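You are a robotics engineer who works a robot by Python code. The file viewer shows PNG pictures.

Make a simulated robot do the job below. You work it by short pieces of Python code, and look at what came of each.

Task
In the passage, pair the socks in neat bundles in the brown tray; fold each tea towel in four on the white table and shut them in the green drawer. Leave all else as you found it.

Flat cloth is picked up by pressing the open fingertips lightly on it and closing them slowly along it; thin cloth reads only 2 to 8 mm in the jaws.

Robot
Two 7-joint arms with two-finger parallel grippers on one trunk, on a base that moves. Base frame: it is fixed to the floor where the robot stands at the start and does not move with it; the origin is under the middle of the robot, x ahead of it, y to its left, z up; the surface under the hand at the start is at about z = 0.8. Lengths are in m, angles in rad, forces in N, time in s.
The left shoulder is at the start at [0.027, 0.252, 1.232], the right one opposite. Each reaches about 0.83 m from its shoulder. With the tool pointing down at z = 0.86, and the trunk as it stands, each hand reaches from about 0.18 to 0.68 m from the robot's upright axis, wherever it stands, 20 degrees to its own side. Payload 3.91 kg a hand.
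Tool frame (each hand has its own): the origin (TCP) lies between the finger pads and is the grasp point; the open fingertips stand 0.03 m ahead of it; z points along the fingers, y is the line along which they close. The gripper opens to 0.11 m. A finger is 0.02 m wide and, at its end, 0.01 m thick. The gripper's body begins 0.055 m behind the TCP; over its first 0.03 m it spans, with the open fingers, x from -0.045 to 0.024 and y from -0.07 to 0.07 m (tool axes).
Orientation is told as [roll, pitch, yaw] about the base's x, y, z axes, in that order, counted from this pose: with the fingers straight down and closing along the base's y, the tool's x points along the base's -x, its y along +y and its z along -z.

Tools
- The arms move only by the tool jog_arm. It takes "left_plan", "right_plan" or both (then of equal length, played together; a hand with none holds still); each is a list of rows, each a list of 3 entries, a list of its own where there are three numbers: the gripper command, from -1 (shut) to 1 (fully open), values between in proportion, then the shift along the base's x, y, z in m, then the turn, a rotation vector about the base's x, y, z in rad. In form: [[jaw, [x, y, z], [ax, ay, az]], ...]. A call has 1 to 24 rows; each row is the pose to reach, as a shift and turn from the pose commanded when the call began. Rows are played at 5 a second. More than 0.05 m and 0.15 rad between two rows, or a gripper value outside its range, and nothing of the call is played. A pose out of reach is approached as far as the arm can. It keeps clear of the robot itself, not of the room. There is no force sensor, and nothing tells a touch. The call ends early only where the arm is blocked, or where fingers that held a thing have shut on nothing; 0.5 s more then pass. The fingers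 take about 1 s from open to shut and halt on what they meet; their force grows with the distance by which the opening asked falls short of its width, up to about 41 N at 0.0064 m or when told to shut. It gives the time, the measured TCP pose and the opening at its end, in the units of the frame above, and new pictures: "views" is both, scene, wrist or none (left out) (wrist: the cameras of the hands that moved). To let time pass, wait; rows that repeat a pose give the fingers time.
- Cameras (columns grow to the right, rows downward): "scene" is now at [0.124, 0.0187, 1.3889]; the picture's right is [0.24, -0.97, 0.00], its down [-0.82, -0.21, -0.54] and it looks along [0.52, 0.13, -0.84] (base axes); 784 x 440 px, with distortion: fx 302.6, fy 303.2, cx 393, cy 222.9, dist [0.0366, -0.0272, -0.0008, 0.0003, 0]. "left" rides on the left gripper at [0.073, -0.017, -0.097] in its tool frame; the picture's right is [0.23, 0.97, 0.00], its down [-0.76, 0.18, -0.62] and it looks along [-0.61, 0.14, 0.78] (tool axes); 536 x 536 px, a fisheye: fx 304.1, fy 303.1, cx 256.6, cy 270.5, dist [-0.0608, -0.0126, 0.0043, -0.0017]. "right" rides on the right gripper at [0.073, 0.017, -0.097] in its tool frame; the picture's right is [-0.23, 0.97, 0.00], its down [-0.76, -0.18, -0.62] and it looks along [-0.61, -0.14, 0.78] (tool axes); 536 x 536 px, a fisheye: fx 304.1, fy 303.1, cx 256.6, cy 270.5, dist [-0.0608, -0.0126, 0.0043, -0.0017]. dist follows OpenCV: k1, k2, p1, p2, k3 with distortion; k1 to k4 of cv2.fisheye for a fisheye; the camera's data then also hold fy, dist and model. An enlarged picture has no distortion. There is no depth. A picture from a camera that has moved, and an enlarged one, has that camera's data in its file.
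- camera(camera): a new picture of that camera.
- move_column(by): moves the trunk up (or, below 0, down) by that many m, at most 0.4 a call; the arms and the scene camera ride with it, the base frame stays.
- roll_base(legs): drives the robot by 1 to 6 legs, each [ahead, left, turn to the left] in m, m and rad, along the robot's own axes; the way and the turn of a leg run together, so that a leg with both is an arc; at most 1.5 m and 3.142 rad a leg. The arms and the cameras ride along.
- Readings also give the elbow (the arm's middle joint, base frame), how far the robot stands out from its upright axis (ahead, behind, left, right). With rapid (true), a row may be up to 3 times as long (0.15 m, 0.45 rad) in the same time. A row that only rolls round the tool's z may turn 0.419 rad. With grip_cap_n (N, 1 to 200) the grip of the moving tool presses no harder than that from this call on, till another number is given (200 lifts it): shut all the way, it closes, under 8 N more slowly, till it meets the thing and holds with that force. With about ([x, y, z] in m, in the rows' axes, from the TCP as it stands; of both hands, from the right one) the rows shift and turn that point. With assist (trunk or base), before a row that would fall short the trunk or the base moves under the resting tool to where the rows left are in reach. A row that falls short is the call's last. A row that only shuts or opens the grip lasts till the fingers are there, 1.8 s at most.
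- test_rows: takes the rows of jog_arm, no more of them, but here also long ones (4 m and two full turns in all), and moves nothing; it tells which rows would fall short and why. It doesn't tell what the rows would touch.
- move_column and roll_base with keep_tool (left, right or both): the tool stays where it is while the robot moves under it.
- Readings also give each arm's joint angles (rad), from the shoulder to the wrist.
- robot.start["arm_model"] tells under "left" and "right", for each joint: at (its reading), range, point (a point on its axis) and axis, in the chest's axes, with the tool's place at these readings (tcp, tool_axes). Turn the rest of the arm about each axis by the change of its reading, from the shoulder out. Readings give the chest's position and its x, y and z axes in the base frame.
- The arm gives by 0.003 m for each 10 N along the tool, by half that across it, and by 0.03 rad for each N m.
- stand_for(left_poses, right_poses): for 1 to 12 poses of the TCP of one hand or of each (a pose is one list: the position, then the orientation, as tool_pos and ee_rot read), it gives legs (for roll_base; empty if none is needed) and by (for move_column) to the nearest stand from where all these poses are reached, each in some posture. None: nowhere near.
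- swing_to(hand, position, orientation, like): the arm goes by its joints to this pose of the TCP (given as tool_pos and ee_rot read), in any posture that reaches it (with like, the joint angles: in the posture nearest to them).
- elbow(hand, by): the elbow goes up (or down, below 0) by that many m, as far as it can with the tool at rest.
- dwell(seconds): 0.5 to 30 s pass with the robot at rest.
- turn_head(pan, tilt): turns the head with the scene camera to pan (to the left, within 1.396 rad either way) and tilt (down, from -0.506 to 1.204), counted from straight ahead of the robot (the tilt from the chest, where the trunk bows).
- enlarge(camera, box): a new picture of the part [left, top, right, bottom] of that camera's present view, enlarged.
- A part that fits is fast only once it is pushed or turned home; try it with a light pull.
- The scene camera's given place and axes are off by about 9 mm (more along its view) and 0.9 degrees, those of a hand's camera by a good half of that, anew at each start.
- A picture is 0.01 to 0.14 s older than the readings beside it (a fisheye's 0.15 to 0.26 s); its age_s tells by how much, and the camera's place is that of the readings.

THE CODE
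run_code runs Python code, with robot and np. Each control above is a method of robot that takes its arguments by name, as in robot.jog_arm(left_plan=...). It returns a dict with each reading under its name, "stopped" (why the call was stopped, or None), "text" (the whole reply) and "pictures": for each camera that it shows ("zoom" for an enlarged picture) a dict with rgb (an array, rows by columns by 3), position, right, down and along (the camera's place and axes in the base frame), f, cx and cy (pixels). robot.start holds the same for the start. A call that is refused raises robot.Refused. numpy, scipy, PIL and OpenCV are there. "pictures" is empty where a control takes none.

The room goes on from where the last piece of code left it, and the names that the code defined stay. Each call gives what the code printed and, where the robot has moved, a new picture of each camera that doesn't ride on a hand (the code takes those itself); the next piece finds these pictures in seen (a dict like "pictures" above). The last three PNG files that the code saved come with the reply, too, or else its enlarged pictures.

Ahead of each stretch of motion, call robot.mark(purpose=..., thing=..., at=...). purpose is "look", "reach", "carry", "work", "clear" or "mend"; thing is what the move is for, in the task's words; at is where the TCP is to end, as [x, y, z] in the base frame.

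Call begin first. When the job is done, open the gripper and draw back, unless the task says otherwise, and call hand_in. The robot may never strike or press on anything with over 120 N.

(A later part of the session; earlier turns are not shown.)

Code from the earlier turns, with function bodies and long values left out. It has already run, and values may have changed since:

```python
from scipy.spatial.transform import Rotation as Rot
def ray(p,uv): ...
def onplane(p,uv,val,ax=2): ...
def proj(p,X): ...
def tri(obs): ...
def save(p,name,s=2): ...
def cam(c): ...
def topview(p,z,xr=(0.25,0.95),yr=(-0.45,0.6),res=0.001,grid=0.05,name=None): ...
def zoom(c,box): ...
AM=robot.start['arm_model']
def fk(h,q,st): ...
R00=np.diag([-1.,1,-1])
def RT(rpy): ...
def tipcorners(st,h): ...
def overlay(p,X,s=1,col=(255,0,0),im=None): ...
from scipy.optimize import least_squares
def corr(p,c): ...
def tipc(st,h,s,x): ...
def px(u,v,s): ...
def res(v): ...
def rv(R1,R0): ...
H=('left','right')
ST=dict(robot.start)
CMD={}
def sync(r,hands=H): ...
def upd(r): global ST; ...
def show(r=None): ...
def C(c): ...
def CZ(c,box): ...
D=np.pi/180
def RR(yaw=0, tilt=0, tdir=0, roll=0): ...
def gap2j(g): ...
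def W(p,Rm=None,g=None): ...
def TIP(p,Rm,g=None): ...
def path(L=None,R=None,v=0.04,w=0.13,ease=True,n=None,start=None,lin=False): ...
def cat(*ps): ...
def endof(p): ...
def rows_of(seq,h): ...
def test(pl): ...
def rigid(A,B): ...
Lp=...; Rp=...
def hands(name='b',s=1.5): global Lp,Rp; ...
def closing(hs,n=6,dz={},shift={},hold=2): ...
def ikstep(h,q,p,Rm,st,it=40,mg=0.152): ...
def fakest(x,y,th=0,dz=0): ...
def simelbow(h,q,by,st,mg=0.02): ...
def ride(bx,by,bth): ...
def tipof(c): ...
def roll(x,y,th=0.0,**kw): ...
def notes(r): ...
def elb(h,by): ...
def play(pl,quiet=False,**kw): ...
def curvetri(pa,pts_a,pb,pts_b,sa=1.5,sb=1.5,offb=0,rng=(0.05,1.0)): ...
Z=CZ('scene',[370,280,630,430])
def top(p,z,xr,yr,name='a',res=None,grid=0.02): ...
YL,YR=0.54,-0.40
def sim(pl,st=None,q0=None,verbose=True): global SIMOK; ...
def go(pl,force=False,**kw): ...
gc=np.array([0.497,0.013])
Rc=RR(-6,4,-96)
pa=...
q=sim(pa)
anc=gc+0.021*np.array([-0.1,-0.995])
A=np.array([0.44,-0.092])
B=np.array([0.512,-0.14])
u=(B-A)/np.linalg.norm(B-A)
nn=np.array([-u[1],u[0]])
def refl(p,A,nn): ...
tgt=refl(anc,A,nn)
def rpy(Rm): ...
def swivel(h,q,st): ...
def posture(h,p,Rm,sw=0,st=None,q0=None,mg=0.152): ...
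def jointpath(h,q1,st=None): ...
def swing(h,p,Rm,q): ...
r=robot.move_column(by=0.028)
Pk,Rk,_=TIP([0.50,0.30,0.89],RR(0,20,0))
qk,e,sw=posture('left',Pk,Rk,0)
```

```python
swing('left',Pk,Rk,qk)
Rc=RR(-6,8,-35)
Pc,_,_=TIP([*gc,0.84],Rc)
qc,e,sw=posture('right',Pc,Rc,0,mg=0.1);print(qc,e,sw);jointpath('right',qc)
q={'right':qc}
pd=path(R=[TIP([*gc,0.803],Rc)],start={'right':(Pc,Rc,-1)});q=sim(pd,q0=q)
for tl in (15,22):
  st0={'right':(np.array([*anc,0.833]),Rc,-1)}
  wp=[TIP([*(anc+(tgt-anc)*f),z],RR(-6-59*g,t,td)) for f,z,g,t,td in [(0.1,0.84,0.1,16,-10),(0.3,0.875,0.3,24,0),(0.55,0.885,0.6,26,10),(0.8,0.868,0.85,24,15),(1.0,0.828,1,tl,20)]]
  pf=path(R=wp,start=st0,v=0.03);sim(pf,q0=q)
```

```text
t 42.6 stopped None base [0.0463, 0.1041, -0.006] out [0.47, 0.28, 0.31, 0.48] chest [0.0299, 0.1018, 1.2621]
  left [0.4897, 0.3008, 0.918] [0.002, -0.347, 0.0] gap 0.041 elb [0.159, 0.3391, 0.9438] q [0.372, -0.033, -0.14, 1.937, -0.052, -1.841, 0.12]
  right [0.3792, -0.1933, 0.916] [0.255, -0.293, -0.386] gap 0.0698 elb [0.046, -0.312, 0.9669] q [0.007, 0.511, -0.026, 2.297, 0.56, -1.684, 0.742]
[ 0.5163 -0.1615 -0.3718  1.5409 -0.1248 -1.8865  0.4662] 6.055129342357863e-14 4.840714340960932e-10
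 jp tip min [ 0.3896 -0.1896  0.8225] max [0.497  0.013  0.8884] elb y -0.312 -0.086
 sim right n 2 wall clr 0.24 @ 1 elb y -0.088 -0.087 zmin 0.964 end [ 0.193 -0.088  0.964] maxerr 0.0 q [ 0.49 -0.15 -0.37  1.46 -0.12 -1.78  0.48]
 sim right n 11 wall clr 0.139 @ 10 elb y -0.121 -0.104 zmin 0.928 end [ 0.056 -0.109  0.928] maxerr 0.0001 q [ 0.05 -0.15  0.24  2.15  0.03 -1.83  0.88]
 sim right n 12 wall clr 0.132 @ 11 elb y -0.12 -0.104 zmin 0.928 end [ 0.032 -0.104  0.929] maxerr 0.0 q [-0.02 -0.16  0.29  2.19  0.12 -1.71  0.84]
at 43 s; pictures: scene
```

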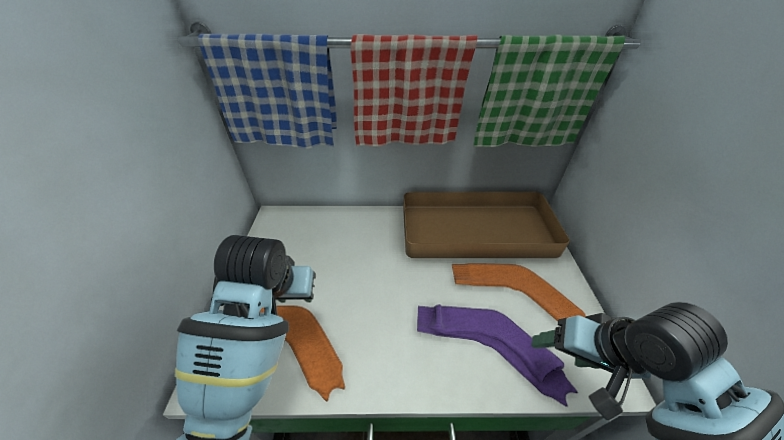

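```python
Rc0=RR(-6,14,-20);Pc,_,_=TIP([gc[0],gc[1]-0.01,0.86],Rc0)
qc,e,sw=posture('right',Pc,Rc0,8,mg=0.1);print(qc,e,sw);T,E=jointpath('right',qc)
assert T[:,2].min()>0.835
swing('right',Pc,Rc0,qc)
Rc=RR(-6,7,-40)
go(path(R=[TIP([*gc,0.825],Rc,0.046),TIP([*gc,0.803],Rc)],v=0.02))
Zb=CZ('right',[60,80,440,400]);save(Zb,'b',1.5)
```

```text
[ 0.5011 -0.049  -0.4761  1.6868 -0.0526 -1.877   0.5585] 2.7446483238364774e-16 8.000000000001338
 jp tip min [ 0.3896 -0.1896  0.8408] max [0.497  0.003  0.8884] elb y -0.312 -0.12
t 44.5 stopped None base [0.0463, 0.1041, -0.006] out [0.48, 0.28, 0.31, 0.31] chest [0.0294, 0.1016, 1.2618]
  left [0.4895, 0.3003, 0.9178] [0.002, -0.349, 0.0] gap 0.041 elb [0.159, 0.3391, 0.9438] q [0.368, -0.033, -0.141, 1.937, -0.051, -1.838, 0.122]
  right [0.4902, 0.0059, 0.8894] [-0.061, -0.237, -0.098] gap 0.0698 elb [0.1958, -0.118, 0.9613] q [0.499, -0.056, -0.471, 1.686, -0.061, -1.876, 0.552]
 sim right n 4 wall clr 0.25 @ 0 elb y -0.078 -0.073 zmin 0.962 end [ 0.191 -0.074  0.966] maxerr 0.0001 q [ 0.49 -0.2  -0.31  1.44 -0.18 -1.78  0.42]
t 45.7 stopped None base [0.0463, 0.1041, -0.006] out [0.49, 0.28, 0.31, 0.31] chest [0.029, 0.1018, 1.2619]
  left [0.4894, 0.3004, 0.9185] [0.002, -0.351, 0.0] gap 0.041 elb [0.159, 0.3391, 0.9438] q [0.37, -0.033, -0.141, 1.937, -0.051, -1.838, 0.122]
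  right [0.4938, 0.0161, 0.8341] [-0.069, -0.103, -0.101] gap 0.0461 elb [0.205, -0.1051, 0.967] q [0.529, -0.098, -0.445, 1.442, -0.024, -1.798, 0.55]
   err right [-0.0004  0.0007  0.0013] [-0.001 -0.002  0.   ]
at 46 s; pictures: scene, b.png
```

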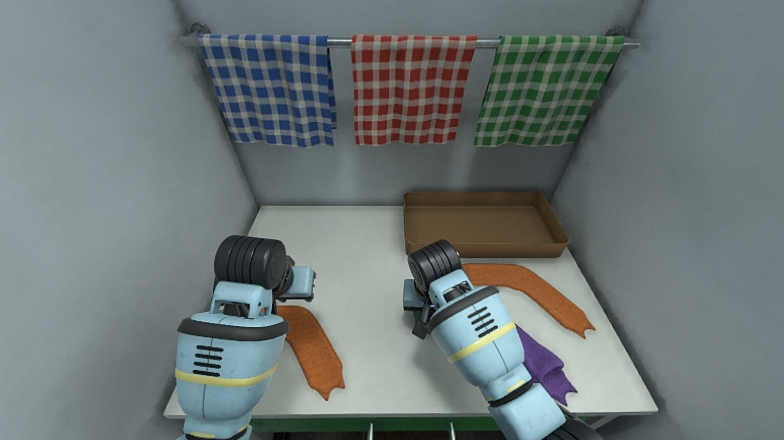

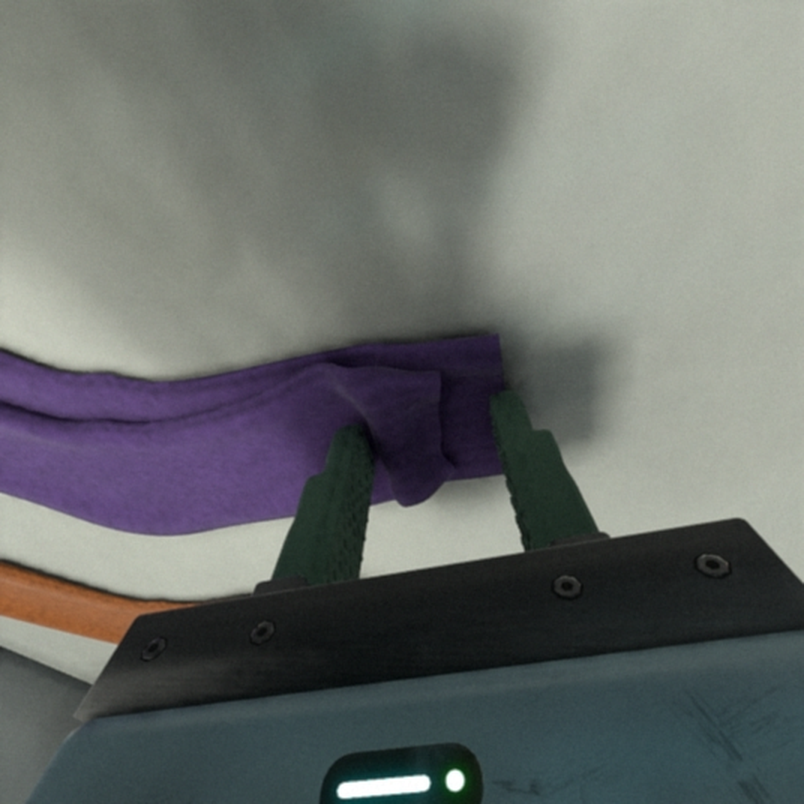

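```python
play(closing(['right'],n=7,dz={'right':-0.001},shift={'right':[-0.002,-0.020,-0.001]}))
Zb=CZ('right',[60,80,440,400]);save(Zb,'b',1.5)
```

```text
t 47.6 stopped None base [0.0463, 0.1041, -0.006] out [0.49, 0.28, 0.31, 0.31] chest [0.0291, 0.102, 1.2618]
  left [0.4893, 0.3006, 0.9181] [0.002, -0.351, 0.0] gap 0.041 elb [0.159, 0.3391, 0.9438] q [0.368, -0.033, -0.141, 1.937, -0.051, -1.838, 0.122]
  right [0.4923, -0.0035, 0.8334] [-0.063, -0.107, -0.101] gap 0.007 elb [0.199, -0.118, 0.9631] q [0.508, -0.061, -0.422, 1.487, -0.003, -1.801, 0.522]
   err right [0.0001 0.0011 0.0026] [ 0.005 -0.006  0.001]
at 48 s; pictures: scene, b.png
```

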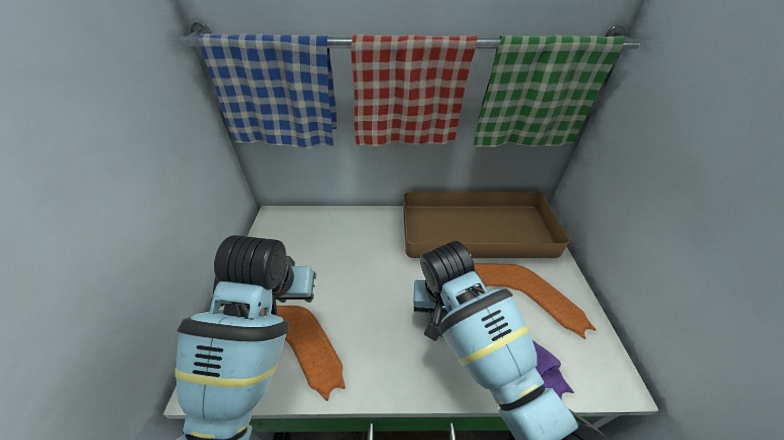

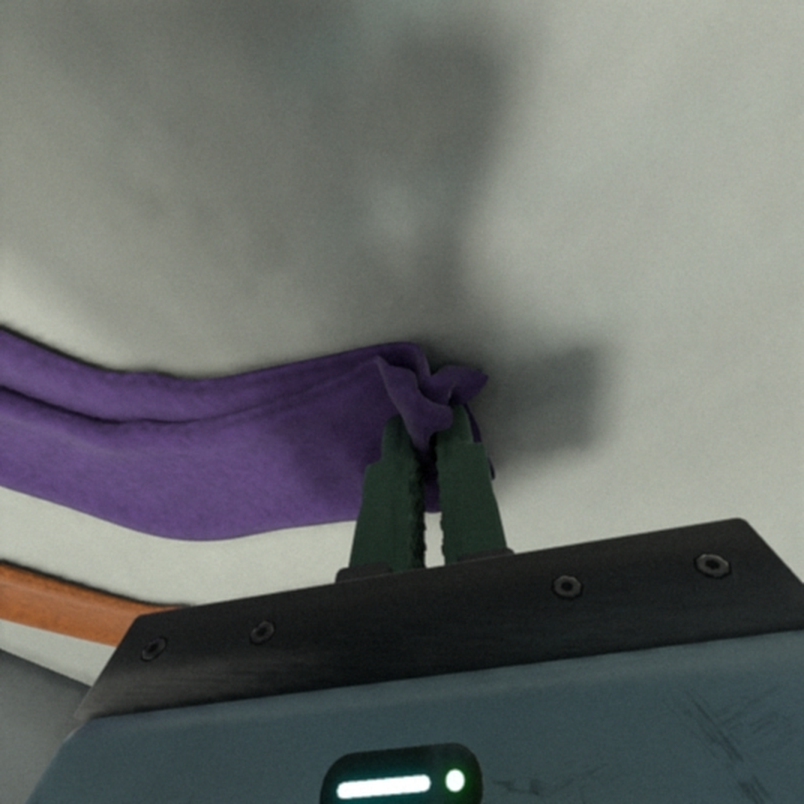

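```python
tgt=np.array([0.394,-0.181]);anc=tipof(CMD['right'])[:2]
robot.mark(purpose='work',thing='purple socks: fold cuffs onto toes',at=[*tgt,0.85])
wp=[TIP([*(anc+(tgt-anc)*f),z],RR(-6-55*g,t,td)) for f,z,g,t,td in [(0.06,0.835,0.05,14,-20),(0.28,0.872,0.3,22,0),(0.55,0.885,0.6,24,10),(0.8,0.868,0.85,22,15),(1.0,0.832,1,20,20)]]
go(path(R=wp,v=0.025))
Zb=CZ('right',[40,60,500,400]);save(Zb,'b',1.5)
Z=CZ('scene',[420,280,660,420]);save(Z,'a',1.5)
```

```text
sim right n 12 wall clr 0.127 @ 11 elb y -0.148 -0.122 zmin 0.925 end [ 0.043 -0.144  0.925] maxerr 0.0 q [ 0.02 -0.04  0.21  2.16  0.17 -1.74  0.91]
t 50.5 stopped None base [0.0463, 0.1041, -0.006] out [0.46, 0.28, 0.31, 0.36] chest [0.0294, 0.1018, 1.2618]
  left [0.4896, 0.3005, 0.9182] [0.002, -0.351, 0.0] gap 0.041 elb [0.159, 0.3391, 0.9438] q [0.37, -0.033, -0.141, 1.937, -0.051, -1.838, 0.122]
  right [0.3842, -0.1843, 0.8602] [0.345, -0.054, -1.072] gap 0.0067 elb [0.043, -0.1412, 0.9261] q [0.017, -0.049, 0.22, 2.157, 0.168, -1.744, 0.89]
   err right [-0.0002  0.0002  0.    ] [-0.    -0.     0.002]
at 51 s; pictures: scene, b.png, a.png
```

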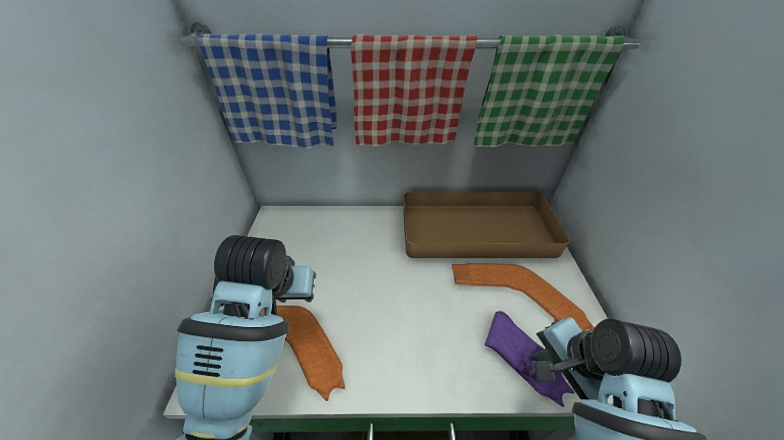

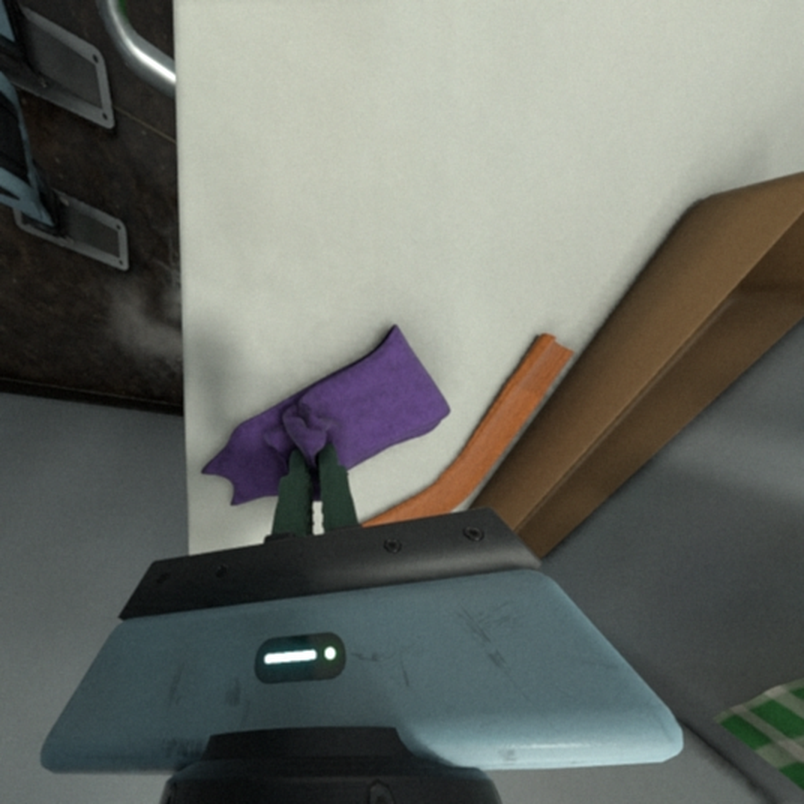

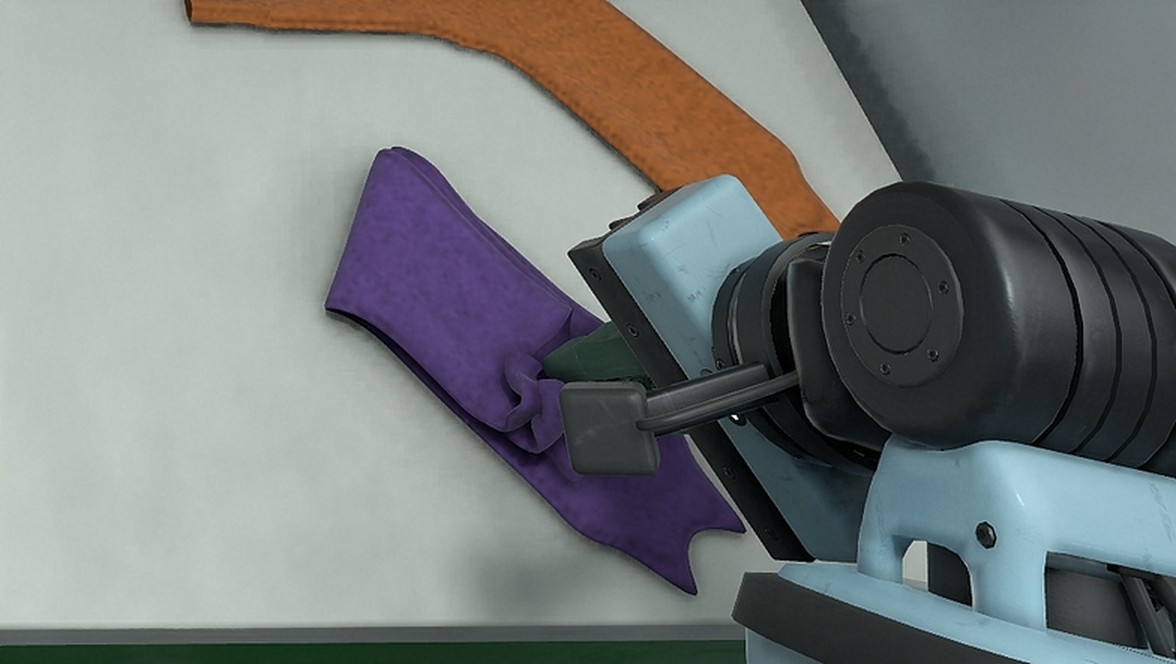

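```python
t2=tgt+0.028*np.array([-0.83,-0.56]);Re=RR(-61,24,20)
pa=path(R=[TIP([*(tgt+0.016*np.array([-0.83,-0.56])),0.834],Re),TIP([*t2,0.823],Re)],v=0.012)
go(pa)
robot.mark(purpose='clear',thing='purple socks',at=[0.40,-0.17,0.9])
pb=path(R=[TIP([*t2,0.825],Re,0.034)],n=3,ease=False)
pc=path(R=[TIP([*(t2+[-0.008,-0.003]),0.86],Re,0.036)],start=endof(pb),n=3)
go(cat(pb,pc))
Zb=CZ('right',[40,60,500,400]);save(Zb,'b',1.5)
Z=CZ('scene',[420,280,660,420]);save(Z,'a',1.5)
```

```text
sim right n 4 wall clr 0.108 @ 3 elb y -0.142 -0.141 zmin 0.926 end [ 0.006 -0.142  0.928] maxerr 0.0001 q [-0.09 -0.05  0.3   2.21  0.26 -1.64  0.83]
t 52.0 stopped None base [0.0463, 0.1041, -0.006] out [0.46, 0.28, 0.31, 0.38] chest [0.0293, 0.1018, 1.2618]
  left [0.4895, 0.3005, 0.9182] [0.002, -0.351, 0.0] gap 0.041 elb [0.159, 0.3391, 0.9438] q [0.37, -0.033, -0.141, 1.937, -0.051, -1.838, 0.122]
  right [0.3595, -0.2004, 0.8505] [0.413, -0.063, -1.08] gap 0.0068 elb [0.0059, -0.141, 0.9281] q [-0.093, -0.052, 0.297, 2.206, 0.26, -1.639, 0.833]
   err right [0.0002 0.0005 0.0001] [-0.     0.001 -0.002]
 sim right n 6 wall clr 0.105 @ 5 elb y -0.147 -0.142 zmin 0.927 end [ 0.013 -0.147  0.927] maxerr 0.0002 q [-0.07 -0.04  0.31  2.31  0.28 -1.77  0.86]
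t 53.6 stopped None base [0.0463, 0.1041, -0.006] out [0.46, 0.28, 0.31, 0.38] chest [0.0294, 0.1018, 1.2618]
  left [0.4895, 0.3005, 0.9181] [0.002, -0.351, 0.0] gap 0.041 elb [0.159, 0.3391, 0.9438] q [0.37, -0.033, -0.141, 1.937, -0.051, -1.838, 0.122]
  right [0.3511, -0.2034, 0.8879] [0.413, -0.065, -1.08] gap 0.0338 elb [0.013, -0.1468, 0.9271] q [-0.072, -0.038, 0.314, 2.316, 0.281, -1.77, 0.86]
   err right [-0.0002  0.0005  0.0005] [-0.002  0.001 -0.002]
at 54 s; pictures: scene, b.png, a.png
```

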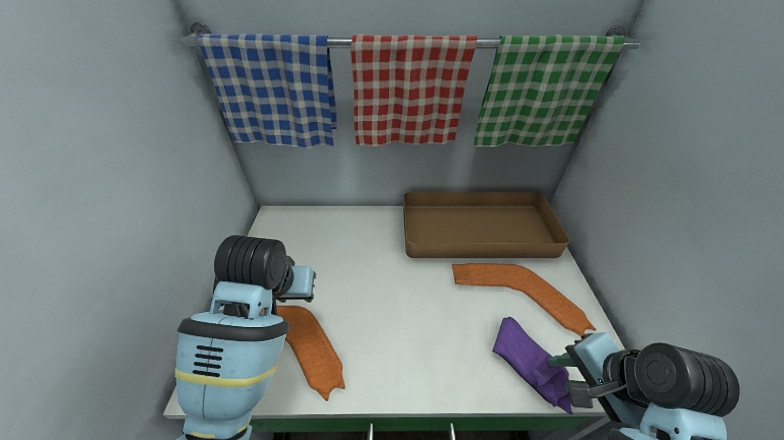

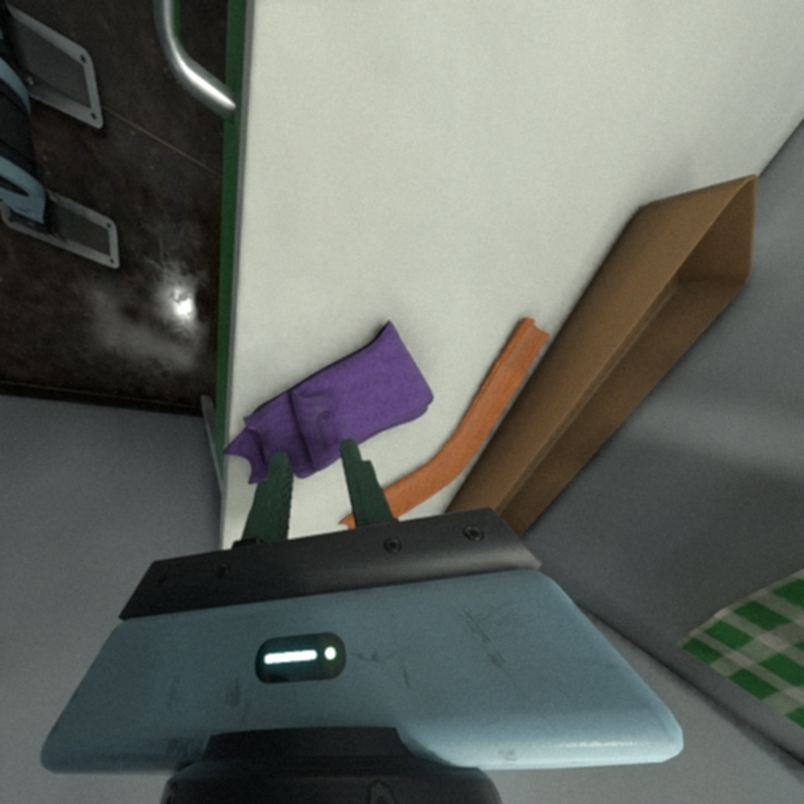

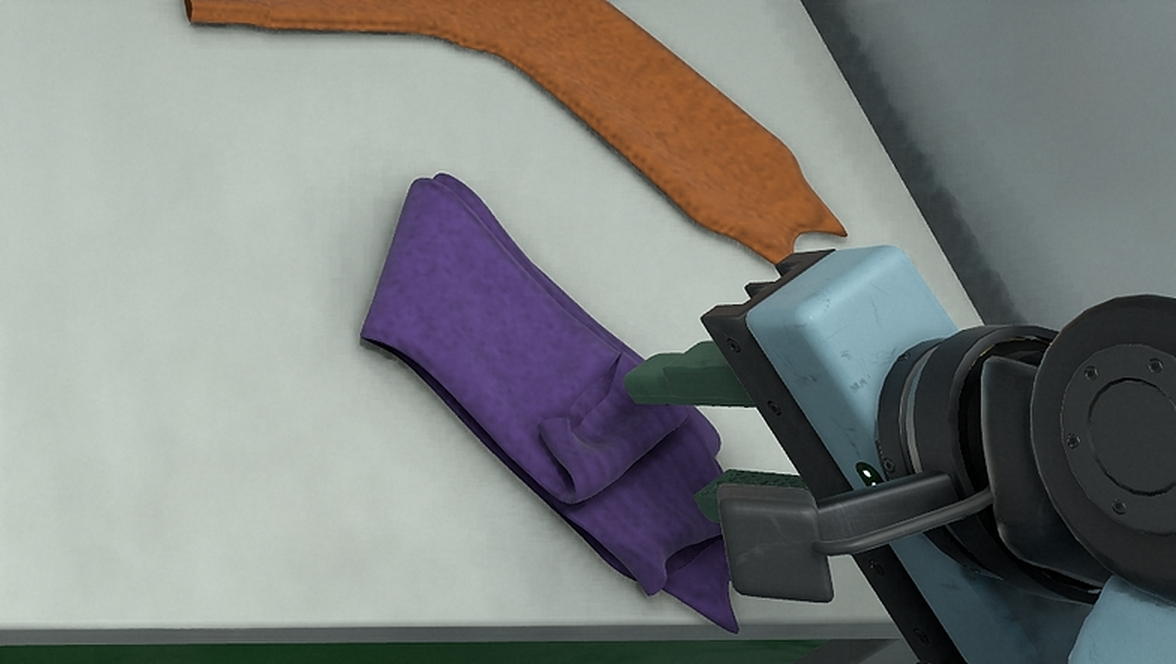

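```python
show()
Z=CZ('scene',[420,280,660,420]);top(Z,0.812,(0.29,0.55),(-0.28,-0.04),'a')
Rp=C('right');top(Rp,0.812,(0.29,0.55),(-0.28,-0.04),'b')
Zt=CZ('scene',[385,175,585,287]);save(Zt,'c',1.5)
```

```text
t 53.6 stopped None base [0.0463, 0.1041, -0.006] out [0.46, 0.28, 0.31, 0.38] chest [0.0294, 0.1018, 1.2618]
  left [0.4895, 0.3005, 0.9181] [0.002, -0.351, 0.0] gap 0.041 elb [0.159, 0.3391, 0.9438] q [0.37, -0.033, -0.141, 1.937, -0.051, -1.838, 0.122]
  right [0.3511, -0.2034, 0.8879] [0.413, -0.065, -1.08] gap 0.0338 elb [0.013, -0.1468, 0.9271] q [-0.072, -0.038, 0.314, 2.316, 0.281, -1.77, 0.86]
at 54 s; pictures: a.png, b.png, c.png
```

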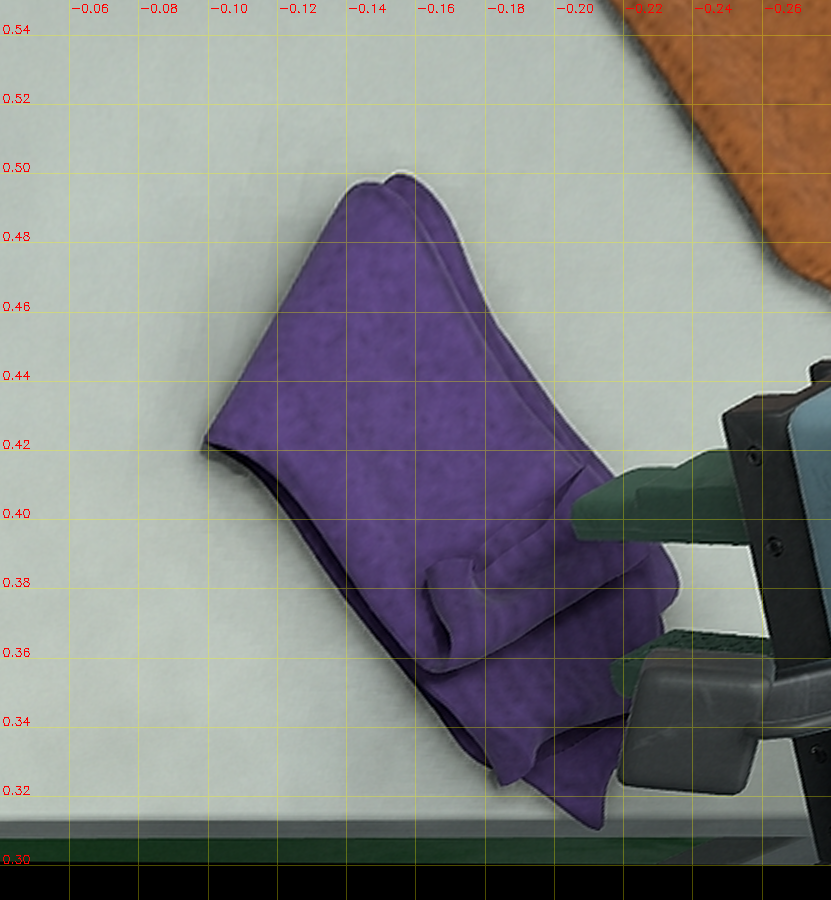

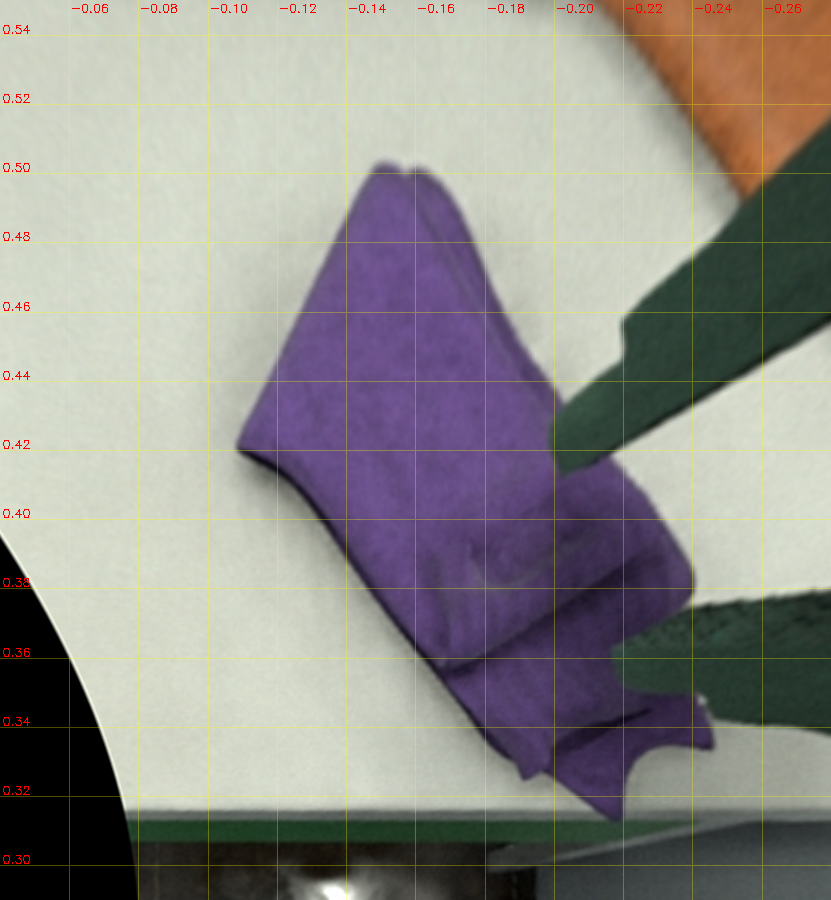

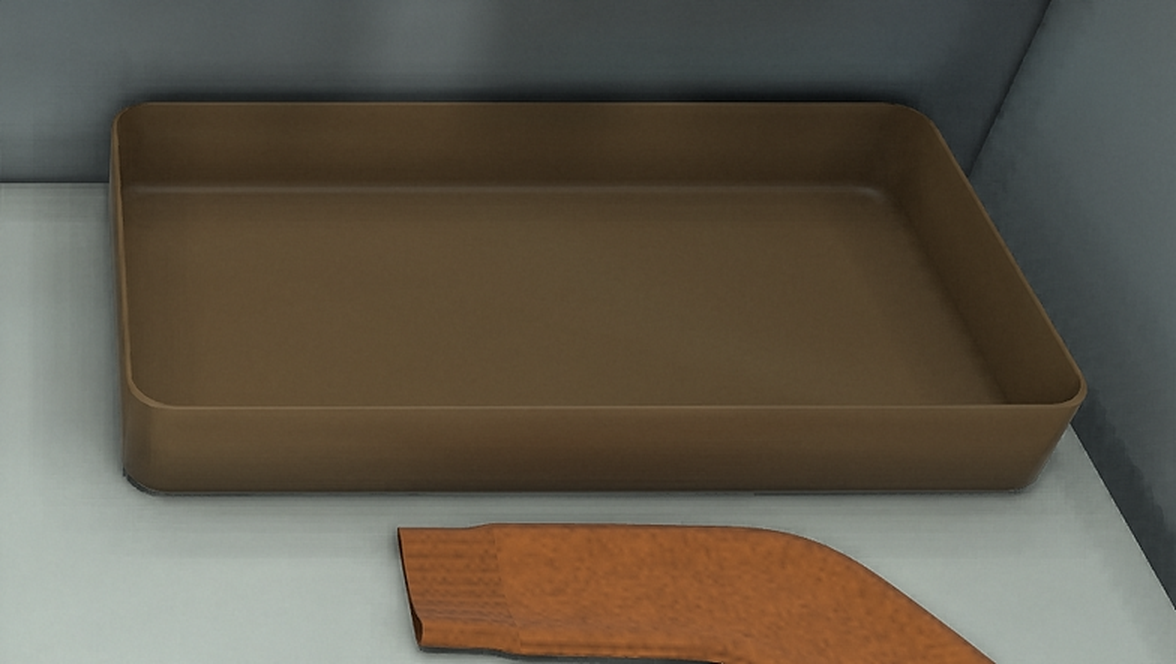

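```python
ax=np.array([-0.80,-0.60]);gm=np.array([0.461,-0.129])+0.072*ax;print(gm)
robot.mark(purpose='reach',thing='purple socks',at=[*gm,0.835])
Rm_=RR(-53,2,-50)
pa=path(R=[TIP([*(gm+[-0.005,-0.004]),0.84],RR(-55,10,0),0.055),TIP([*gm,0.82],RR(-53,4,-30)),TIP([*gm,0.8055],Rm_)],v=0.025)
go(pa)
Zb=CZ('right',[100,80,420,340]);save(Zb,'b',1.5)
```

```text
[ 0.4034 -0.1722]
 sim right n 5 wall clr 0.033 @ 3 elb y -0.295 -0.151 zmin 0.926 end [ 0.123 -0.292  0.966] maxerr 0.0002 q [ 0.28  0.47 -0.35  1.91  0.48 -1.84  1.39]
t 55.6 stopped None base [0.0463, 0.1041, -0.006] out [0.46, 0.28, 0.31, 0.32] chest [0.0285, 0.1024, 1.2621]
  left [0.4889, 0.3006, 0.9179] [0.002, -0.349, 0.0] gap 0.041 elb [0.158, 0.3389, 0.9441] q [0.368, -0.033, -0.141, 1.936, -0.051, -1.836, 0.122]
  right [0.4026, -0.1715, 0.8398] [-0.004, -0.044, -0.923] gap 0.0545 elb [0.1059, -0.1612, 0.9309] q [0.204, 0.031, 0.021, 1.911, -0.005, -1.97, 0.899]
   err right [-0.0001 -0.0001  0.0043] [-0.011 -0.001  0.002]
at 56 s; pictures: scene, b.png
```

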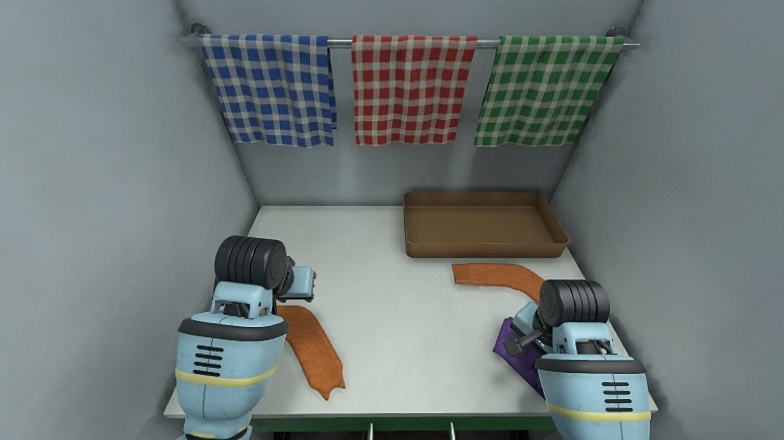

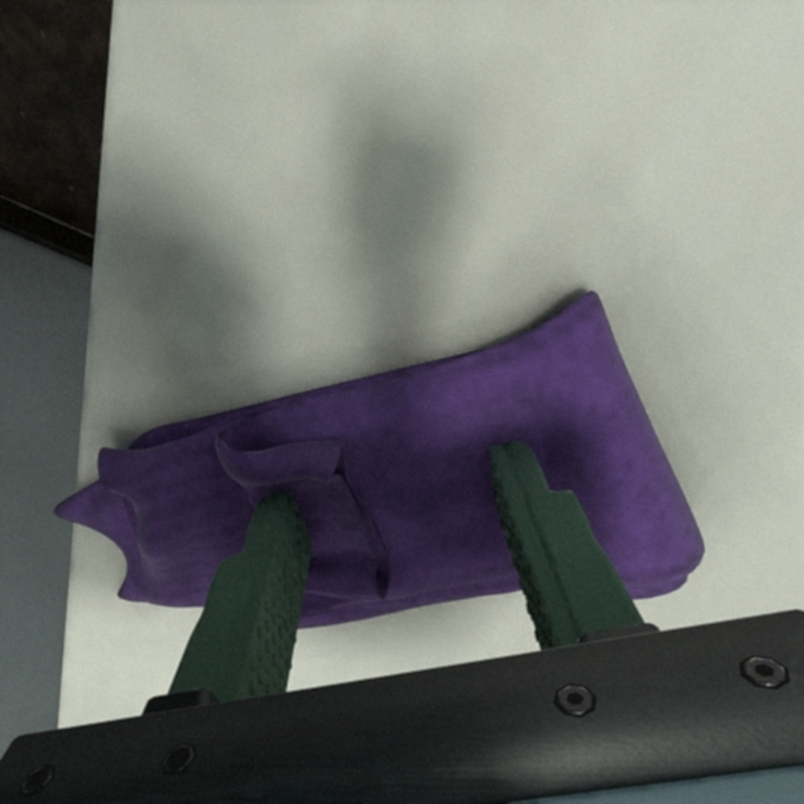

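```python
play(closing(['right'],n=8,dz={'right':0.001}))
Zb=CZ('right',[100,80,420,340]);save(Zb,'b',1.5)
```

```text
t 59.0 stopped None base [0.0463, 0.1041, -0.006] out [0.46, 0.28, 0.31, 0.32] chest [0.0288, 0.1024, 1.2619]
  left [0.4892, 0.3006, 0.9183] [0.002, -0.351, 0.0] gap 0.041 elb [0.1591, 0.339, 0.9439] q [0.368, -0.033, -0.141, 1.936, -0.051, -1.838, 0.122]
  right [0.4029, -0.1716, 0.8404] [0.0, -0.037, -0.923] gap 0.0104 elb [0.1071, -0.1641, 0.9309] q [0.206, 0.042, 0.017, 1.913, 0.012, -1.974, 0.908]
   err right [ 0.0002 -0.0002  0.0039] [-0.003  0.     0.002]
at 59 s; pictures: scene, b.png
```

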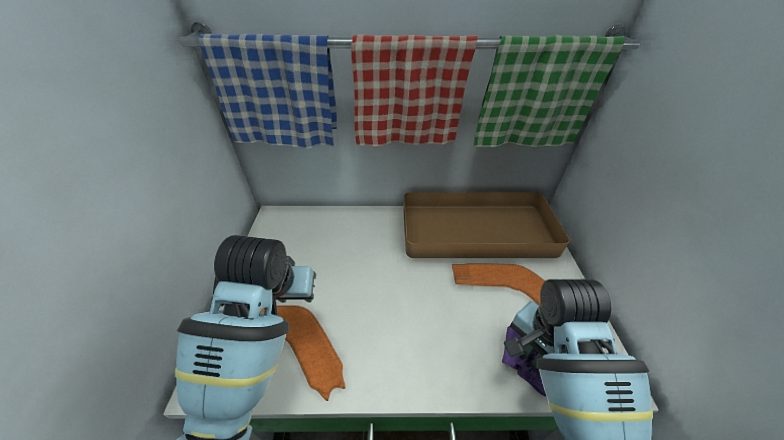

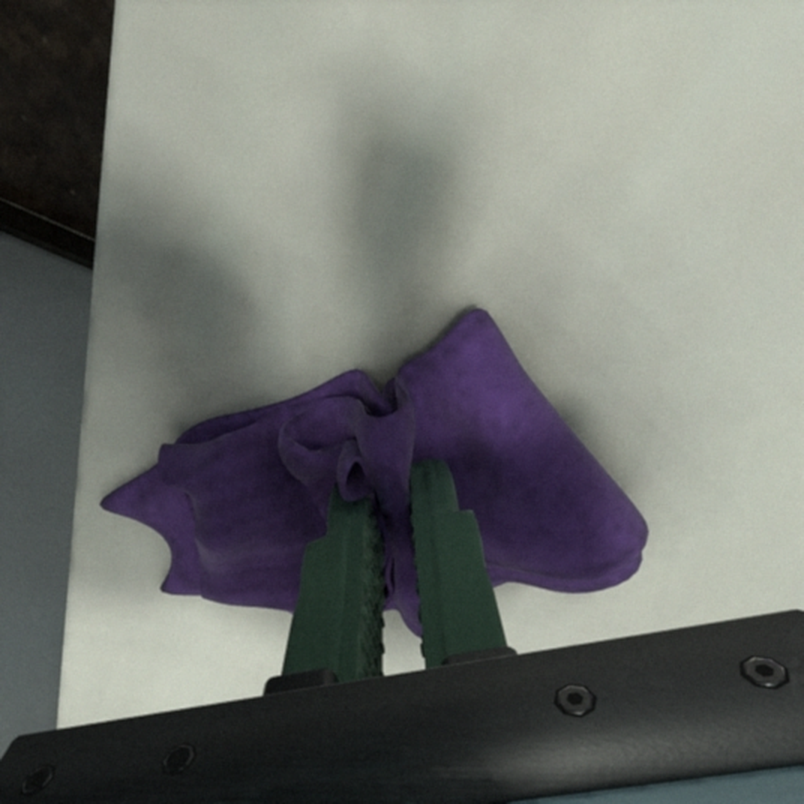

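```python
robot.mark(purpose='carry',thing='purple sock bundle to the brown tray',at=[0.75,-0.24,0.85])
print(onplane(Zt,[px(600,492,1.5)],0.8),onplane(Zt,[px(600,406,1.5),px(130,385,1.5),px(1085,392,1.5)],0.68,0))
pa=path(R=[TIP([*(gm+[0.008,0]),0.845],RR(-56,12,0)),TIP([0.46,-0.19,0.895],RR(-72,26,0)),TIP([0.53,-0.21,0.92],RR(-88,32,0))],v=0.03)
go(pa)
Zb=CZ('right',[60,60,460,400]);save(Zb,'b',1.3)
Z=CZ('scene',[460,220,700,380]);save(Z,'a',1.5)
```

```text
[[ 0.6778 -0.1487  0.8   ]] [[ 0.68   -0.1374  0.8549]
 [ 0.68    0.0665  0.8686]
 [ 0.68   -0.3446  0.8633]]
 sim right n 8 wall clr 0.043 @ 1 elb y -0.285 -0.247 zmin 0.952 end [ 0.147 -0.247  0.955] maxerr 0.0 q [ 0.34  0.3  -0.03  1.99  0.27 -1.62  1.68]
t 61.0 stopped None base [0.0463, 0.1041, -0.006] out [0.5, 0.28, 0.31, 0.36] chest [0.0295, 0.1019, 1.2621]
  left [0.4894, 0.3004, 0.9186] [0.002, -0.351, 0.0] gap 0.041 elb [0.1591, 0.339, 0.9439] q [0.37, -0.033, -0.141, 1.937, -0.051, -1.838, 0.122]
  right [0.5144, -0.2095, 0.9458] [0.559, -0.017, -1.537] gap 0.0099 elb [0.164, -0.1239, 0.9472] q [0.387, -0.103, 0.265, 1.991, -0.017, -1.681, 1.248]
   err right [0.0003 0.0005 0.0004] [ 0.002 -0.001  0.004]
at 61 s; pictures: scene, b.png, a.png
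```

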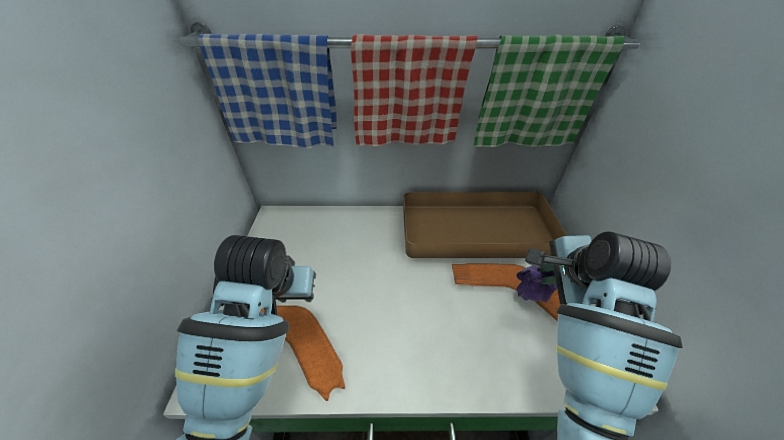

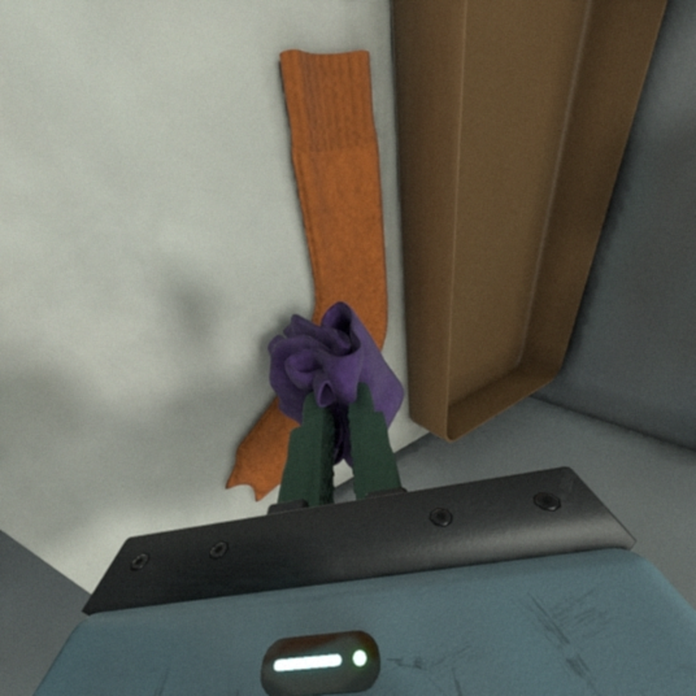

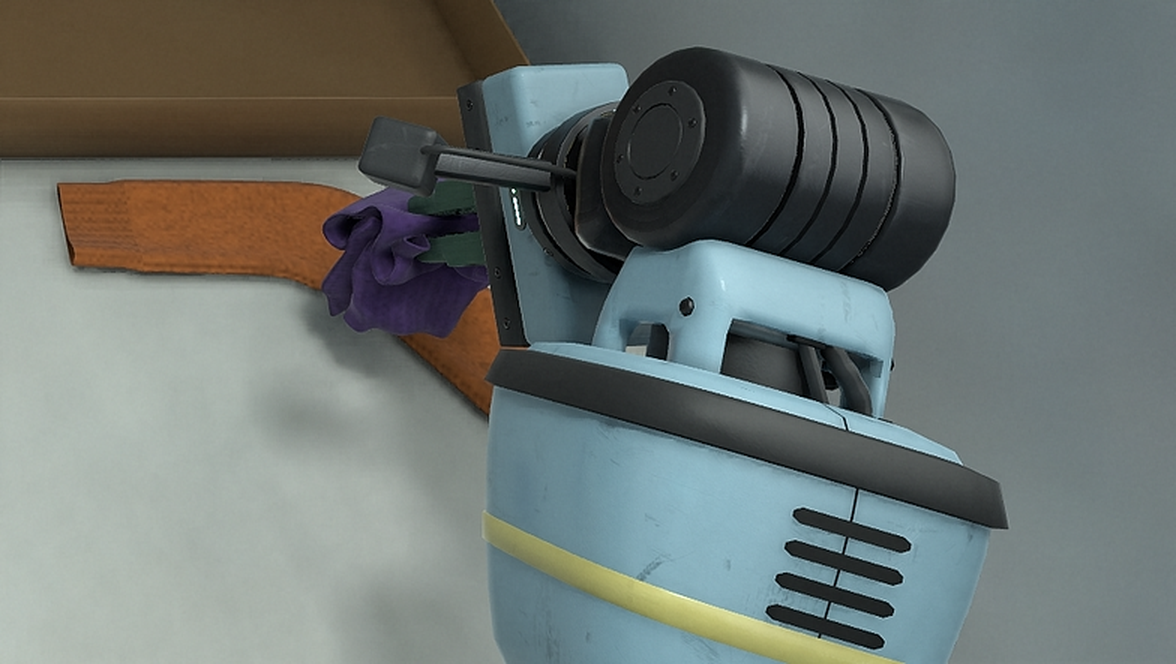

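```python
P=CMD['left'][0];b=ST['robot x, y, heading']
for z in (0.82,0.74):
    Rt=RR(0,50,180)
    rows=[[-1,list(np.array([x+b[0],b[1]+0.05,z])-P),list(rv(Rt,CMD['left'][1]))] for x in np.arange(0.24,-0.1,-0.02)]
    print(z,robot.test_rows(left_plan=rows)['text'][:200])
```

```text
0.82 left hand would fall short: row 11, 12, 13, 14, 15, 16, 17 (row 11: the arm would meet the robot's body; short by 0.004 m and 0.0 rad; no clear posture reaches the last pose from here; it does with th
0.74 left hand would fall short: row 11, 12, 13, 14, 15, 16, 17 (row 11: the arm would meet the robot's body; short by 0.006 m and 0.0 rad; no clear posture reaches the last pose from here; it does with th
at 64 s; pictures: scene
```

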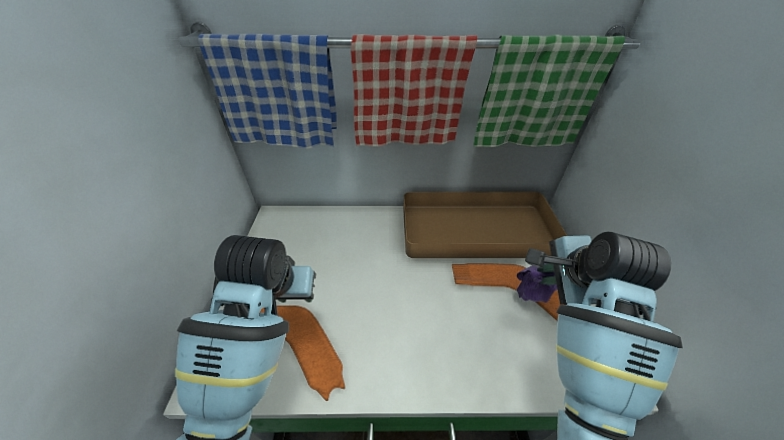

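```python
roll(0.15,0.10,0.0)
ty=-0.235
pa=path(R=[TIP([0.69,-0.222,0.95],RR(-90,36,0)),TIP([0.77,ty,0.935],RR(-90,38,0)),TIP([0.84,ty,0.89],RR(-90,36,0))],v=0.035)
go(pa)
Zb=CZ('right',[60,60,460,400]);save(Zb,'b',1.3)
```

```text
t 68.0 stopped None base [0.1532, 0.1019, 0.005] out [0.5, 0.28, 0.31, 0.36] chest [0.1372, 0.0979, 1.2622]
  left [0.5967, 0.2978, 0.9181] [0.002, -0.349, 0.004] gap 0.041 elb [0.265, 0.3347, 0.944] q [0.368, -0.033, -0.141, 1.937, -0.051, -1.838, 0.122]
  right [0.6223, -0.2122, 0.9452] [0.557, -0.019, -1.534] gap 0.0099 elb [0.271, -0.127, 0.947] q [0.386, -0.103, 0.265, 1.991, -0.017, -1.681, 1.248]
 sim right n 8 wall clr 0.1 @ 4 elb y -0.166 -0.13 zmin 0.952 end [ 0.411 -0.166  1.042] maxerr 0.0 q [ 0.9   0.01  0.28  1.   -0.03 -1.14  1.31]
t 70.2 stopped None base [0.1535, 0.1019, 0.004] out [0.7, 0.28, 0.31, 0.38] chest [0.1367, 0.0979, 1.2622]
  left [0.5964, 0.2978, 0.9184] [0.002, -0.351, 0.003] gap 0.041 elb [0.265, 0.3347, 0.944] q [0.368, -0.033, -0.141, 1.937, -0.051, -1.838, 0.122]
  right [0.822, -0.2354, 0.9155] [0.628, -0.002, -1.574] gap 0.0097 elb [0.4109, -0.164, 1.042] q [0.897, 0.007, 0.295, 1.005, -0.045, -1.145, 1.302]
   err right [-0.0004 -0.0004  0.0012] [-0.002  0.    -0.003]
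at 70 s; pictures: scene, b.png
```

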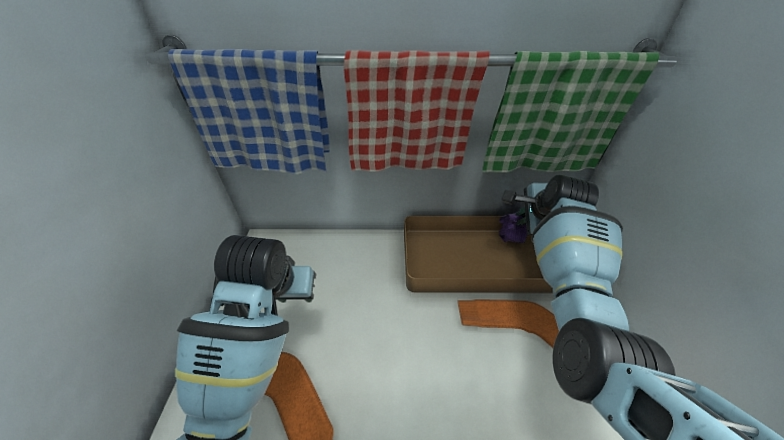

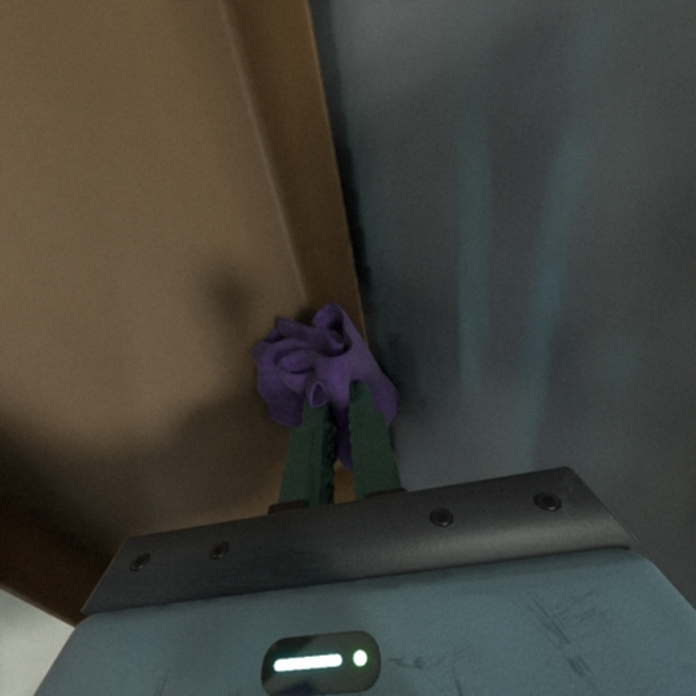

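```python
Re=RR(-90,27,0)
pa=path(R=[TIP([0.835,ty,0.865],RR(-90,35,0)),TIP([0.815,ty,0.842],RR(-90,31,0)),TIP([0.785,ty,0.824],Re)],v=0.016)
go(pa)
Zb=CZ('right',[60,60,460,400]);save(Zb,'b',1.3)
Z=CZ('scene',[450,190,590,290]);save(Z,'a',1.3)
```

```text
sim right n 7 wall clr 0.1 @ 3 elb y -0.166 -0.162 zmin 1.015 end [ 0.385 -0.162  1.015] maxerr 0.0002 q [ 0.79  0.    0.3   1.04 -0.06 -1.23  1.3 ]
t 74.6 stopped None base [0.1535, 0.1019, 0.005] out [0.64, 0.28, 0.31, 0.38] chest [0.1367, 0.0979, 1.262]
  left [0.5963, 0.2978, 0.9183] [0.002, -0.351, 0.003] gap 0.041 elb [0.265, 0.3347, 0.944] q [0.368, -0.033, -0.141, 1.936, -0.051, -1.838, 0.122]
  right [0.7708, -0.2347, 0.8509] [0.478, -0.002, -1.569] gap 0.0097 elb [0.384, -0.1609, 1.0139] q [0.78, -0.002, 0.302, 1.052, -0.061, -1.223, 1.297]
   err right [-0.0006  0.0003  0.0002] [-0.002 -0.007  0.002]
at 75 s; pictures: scene, b.png, a.png
```

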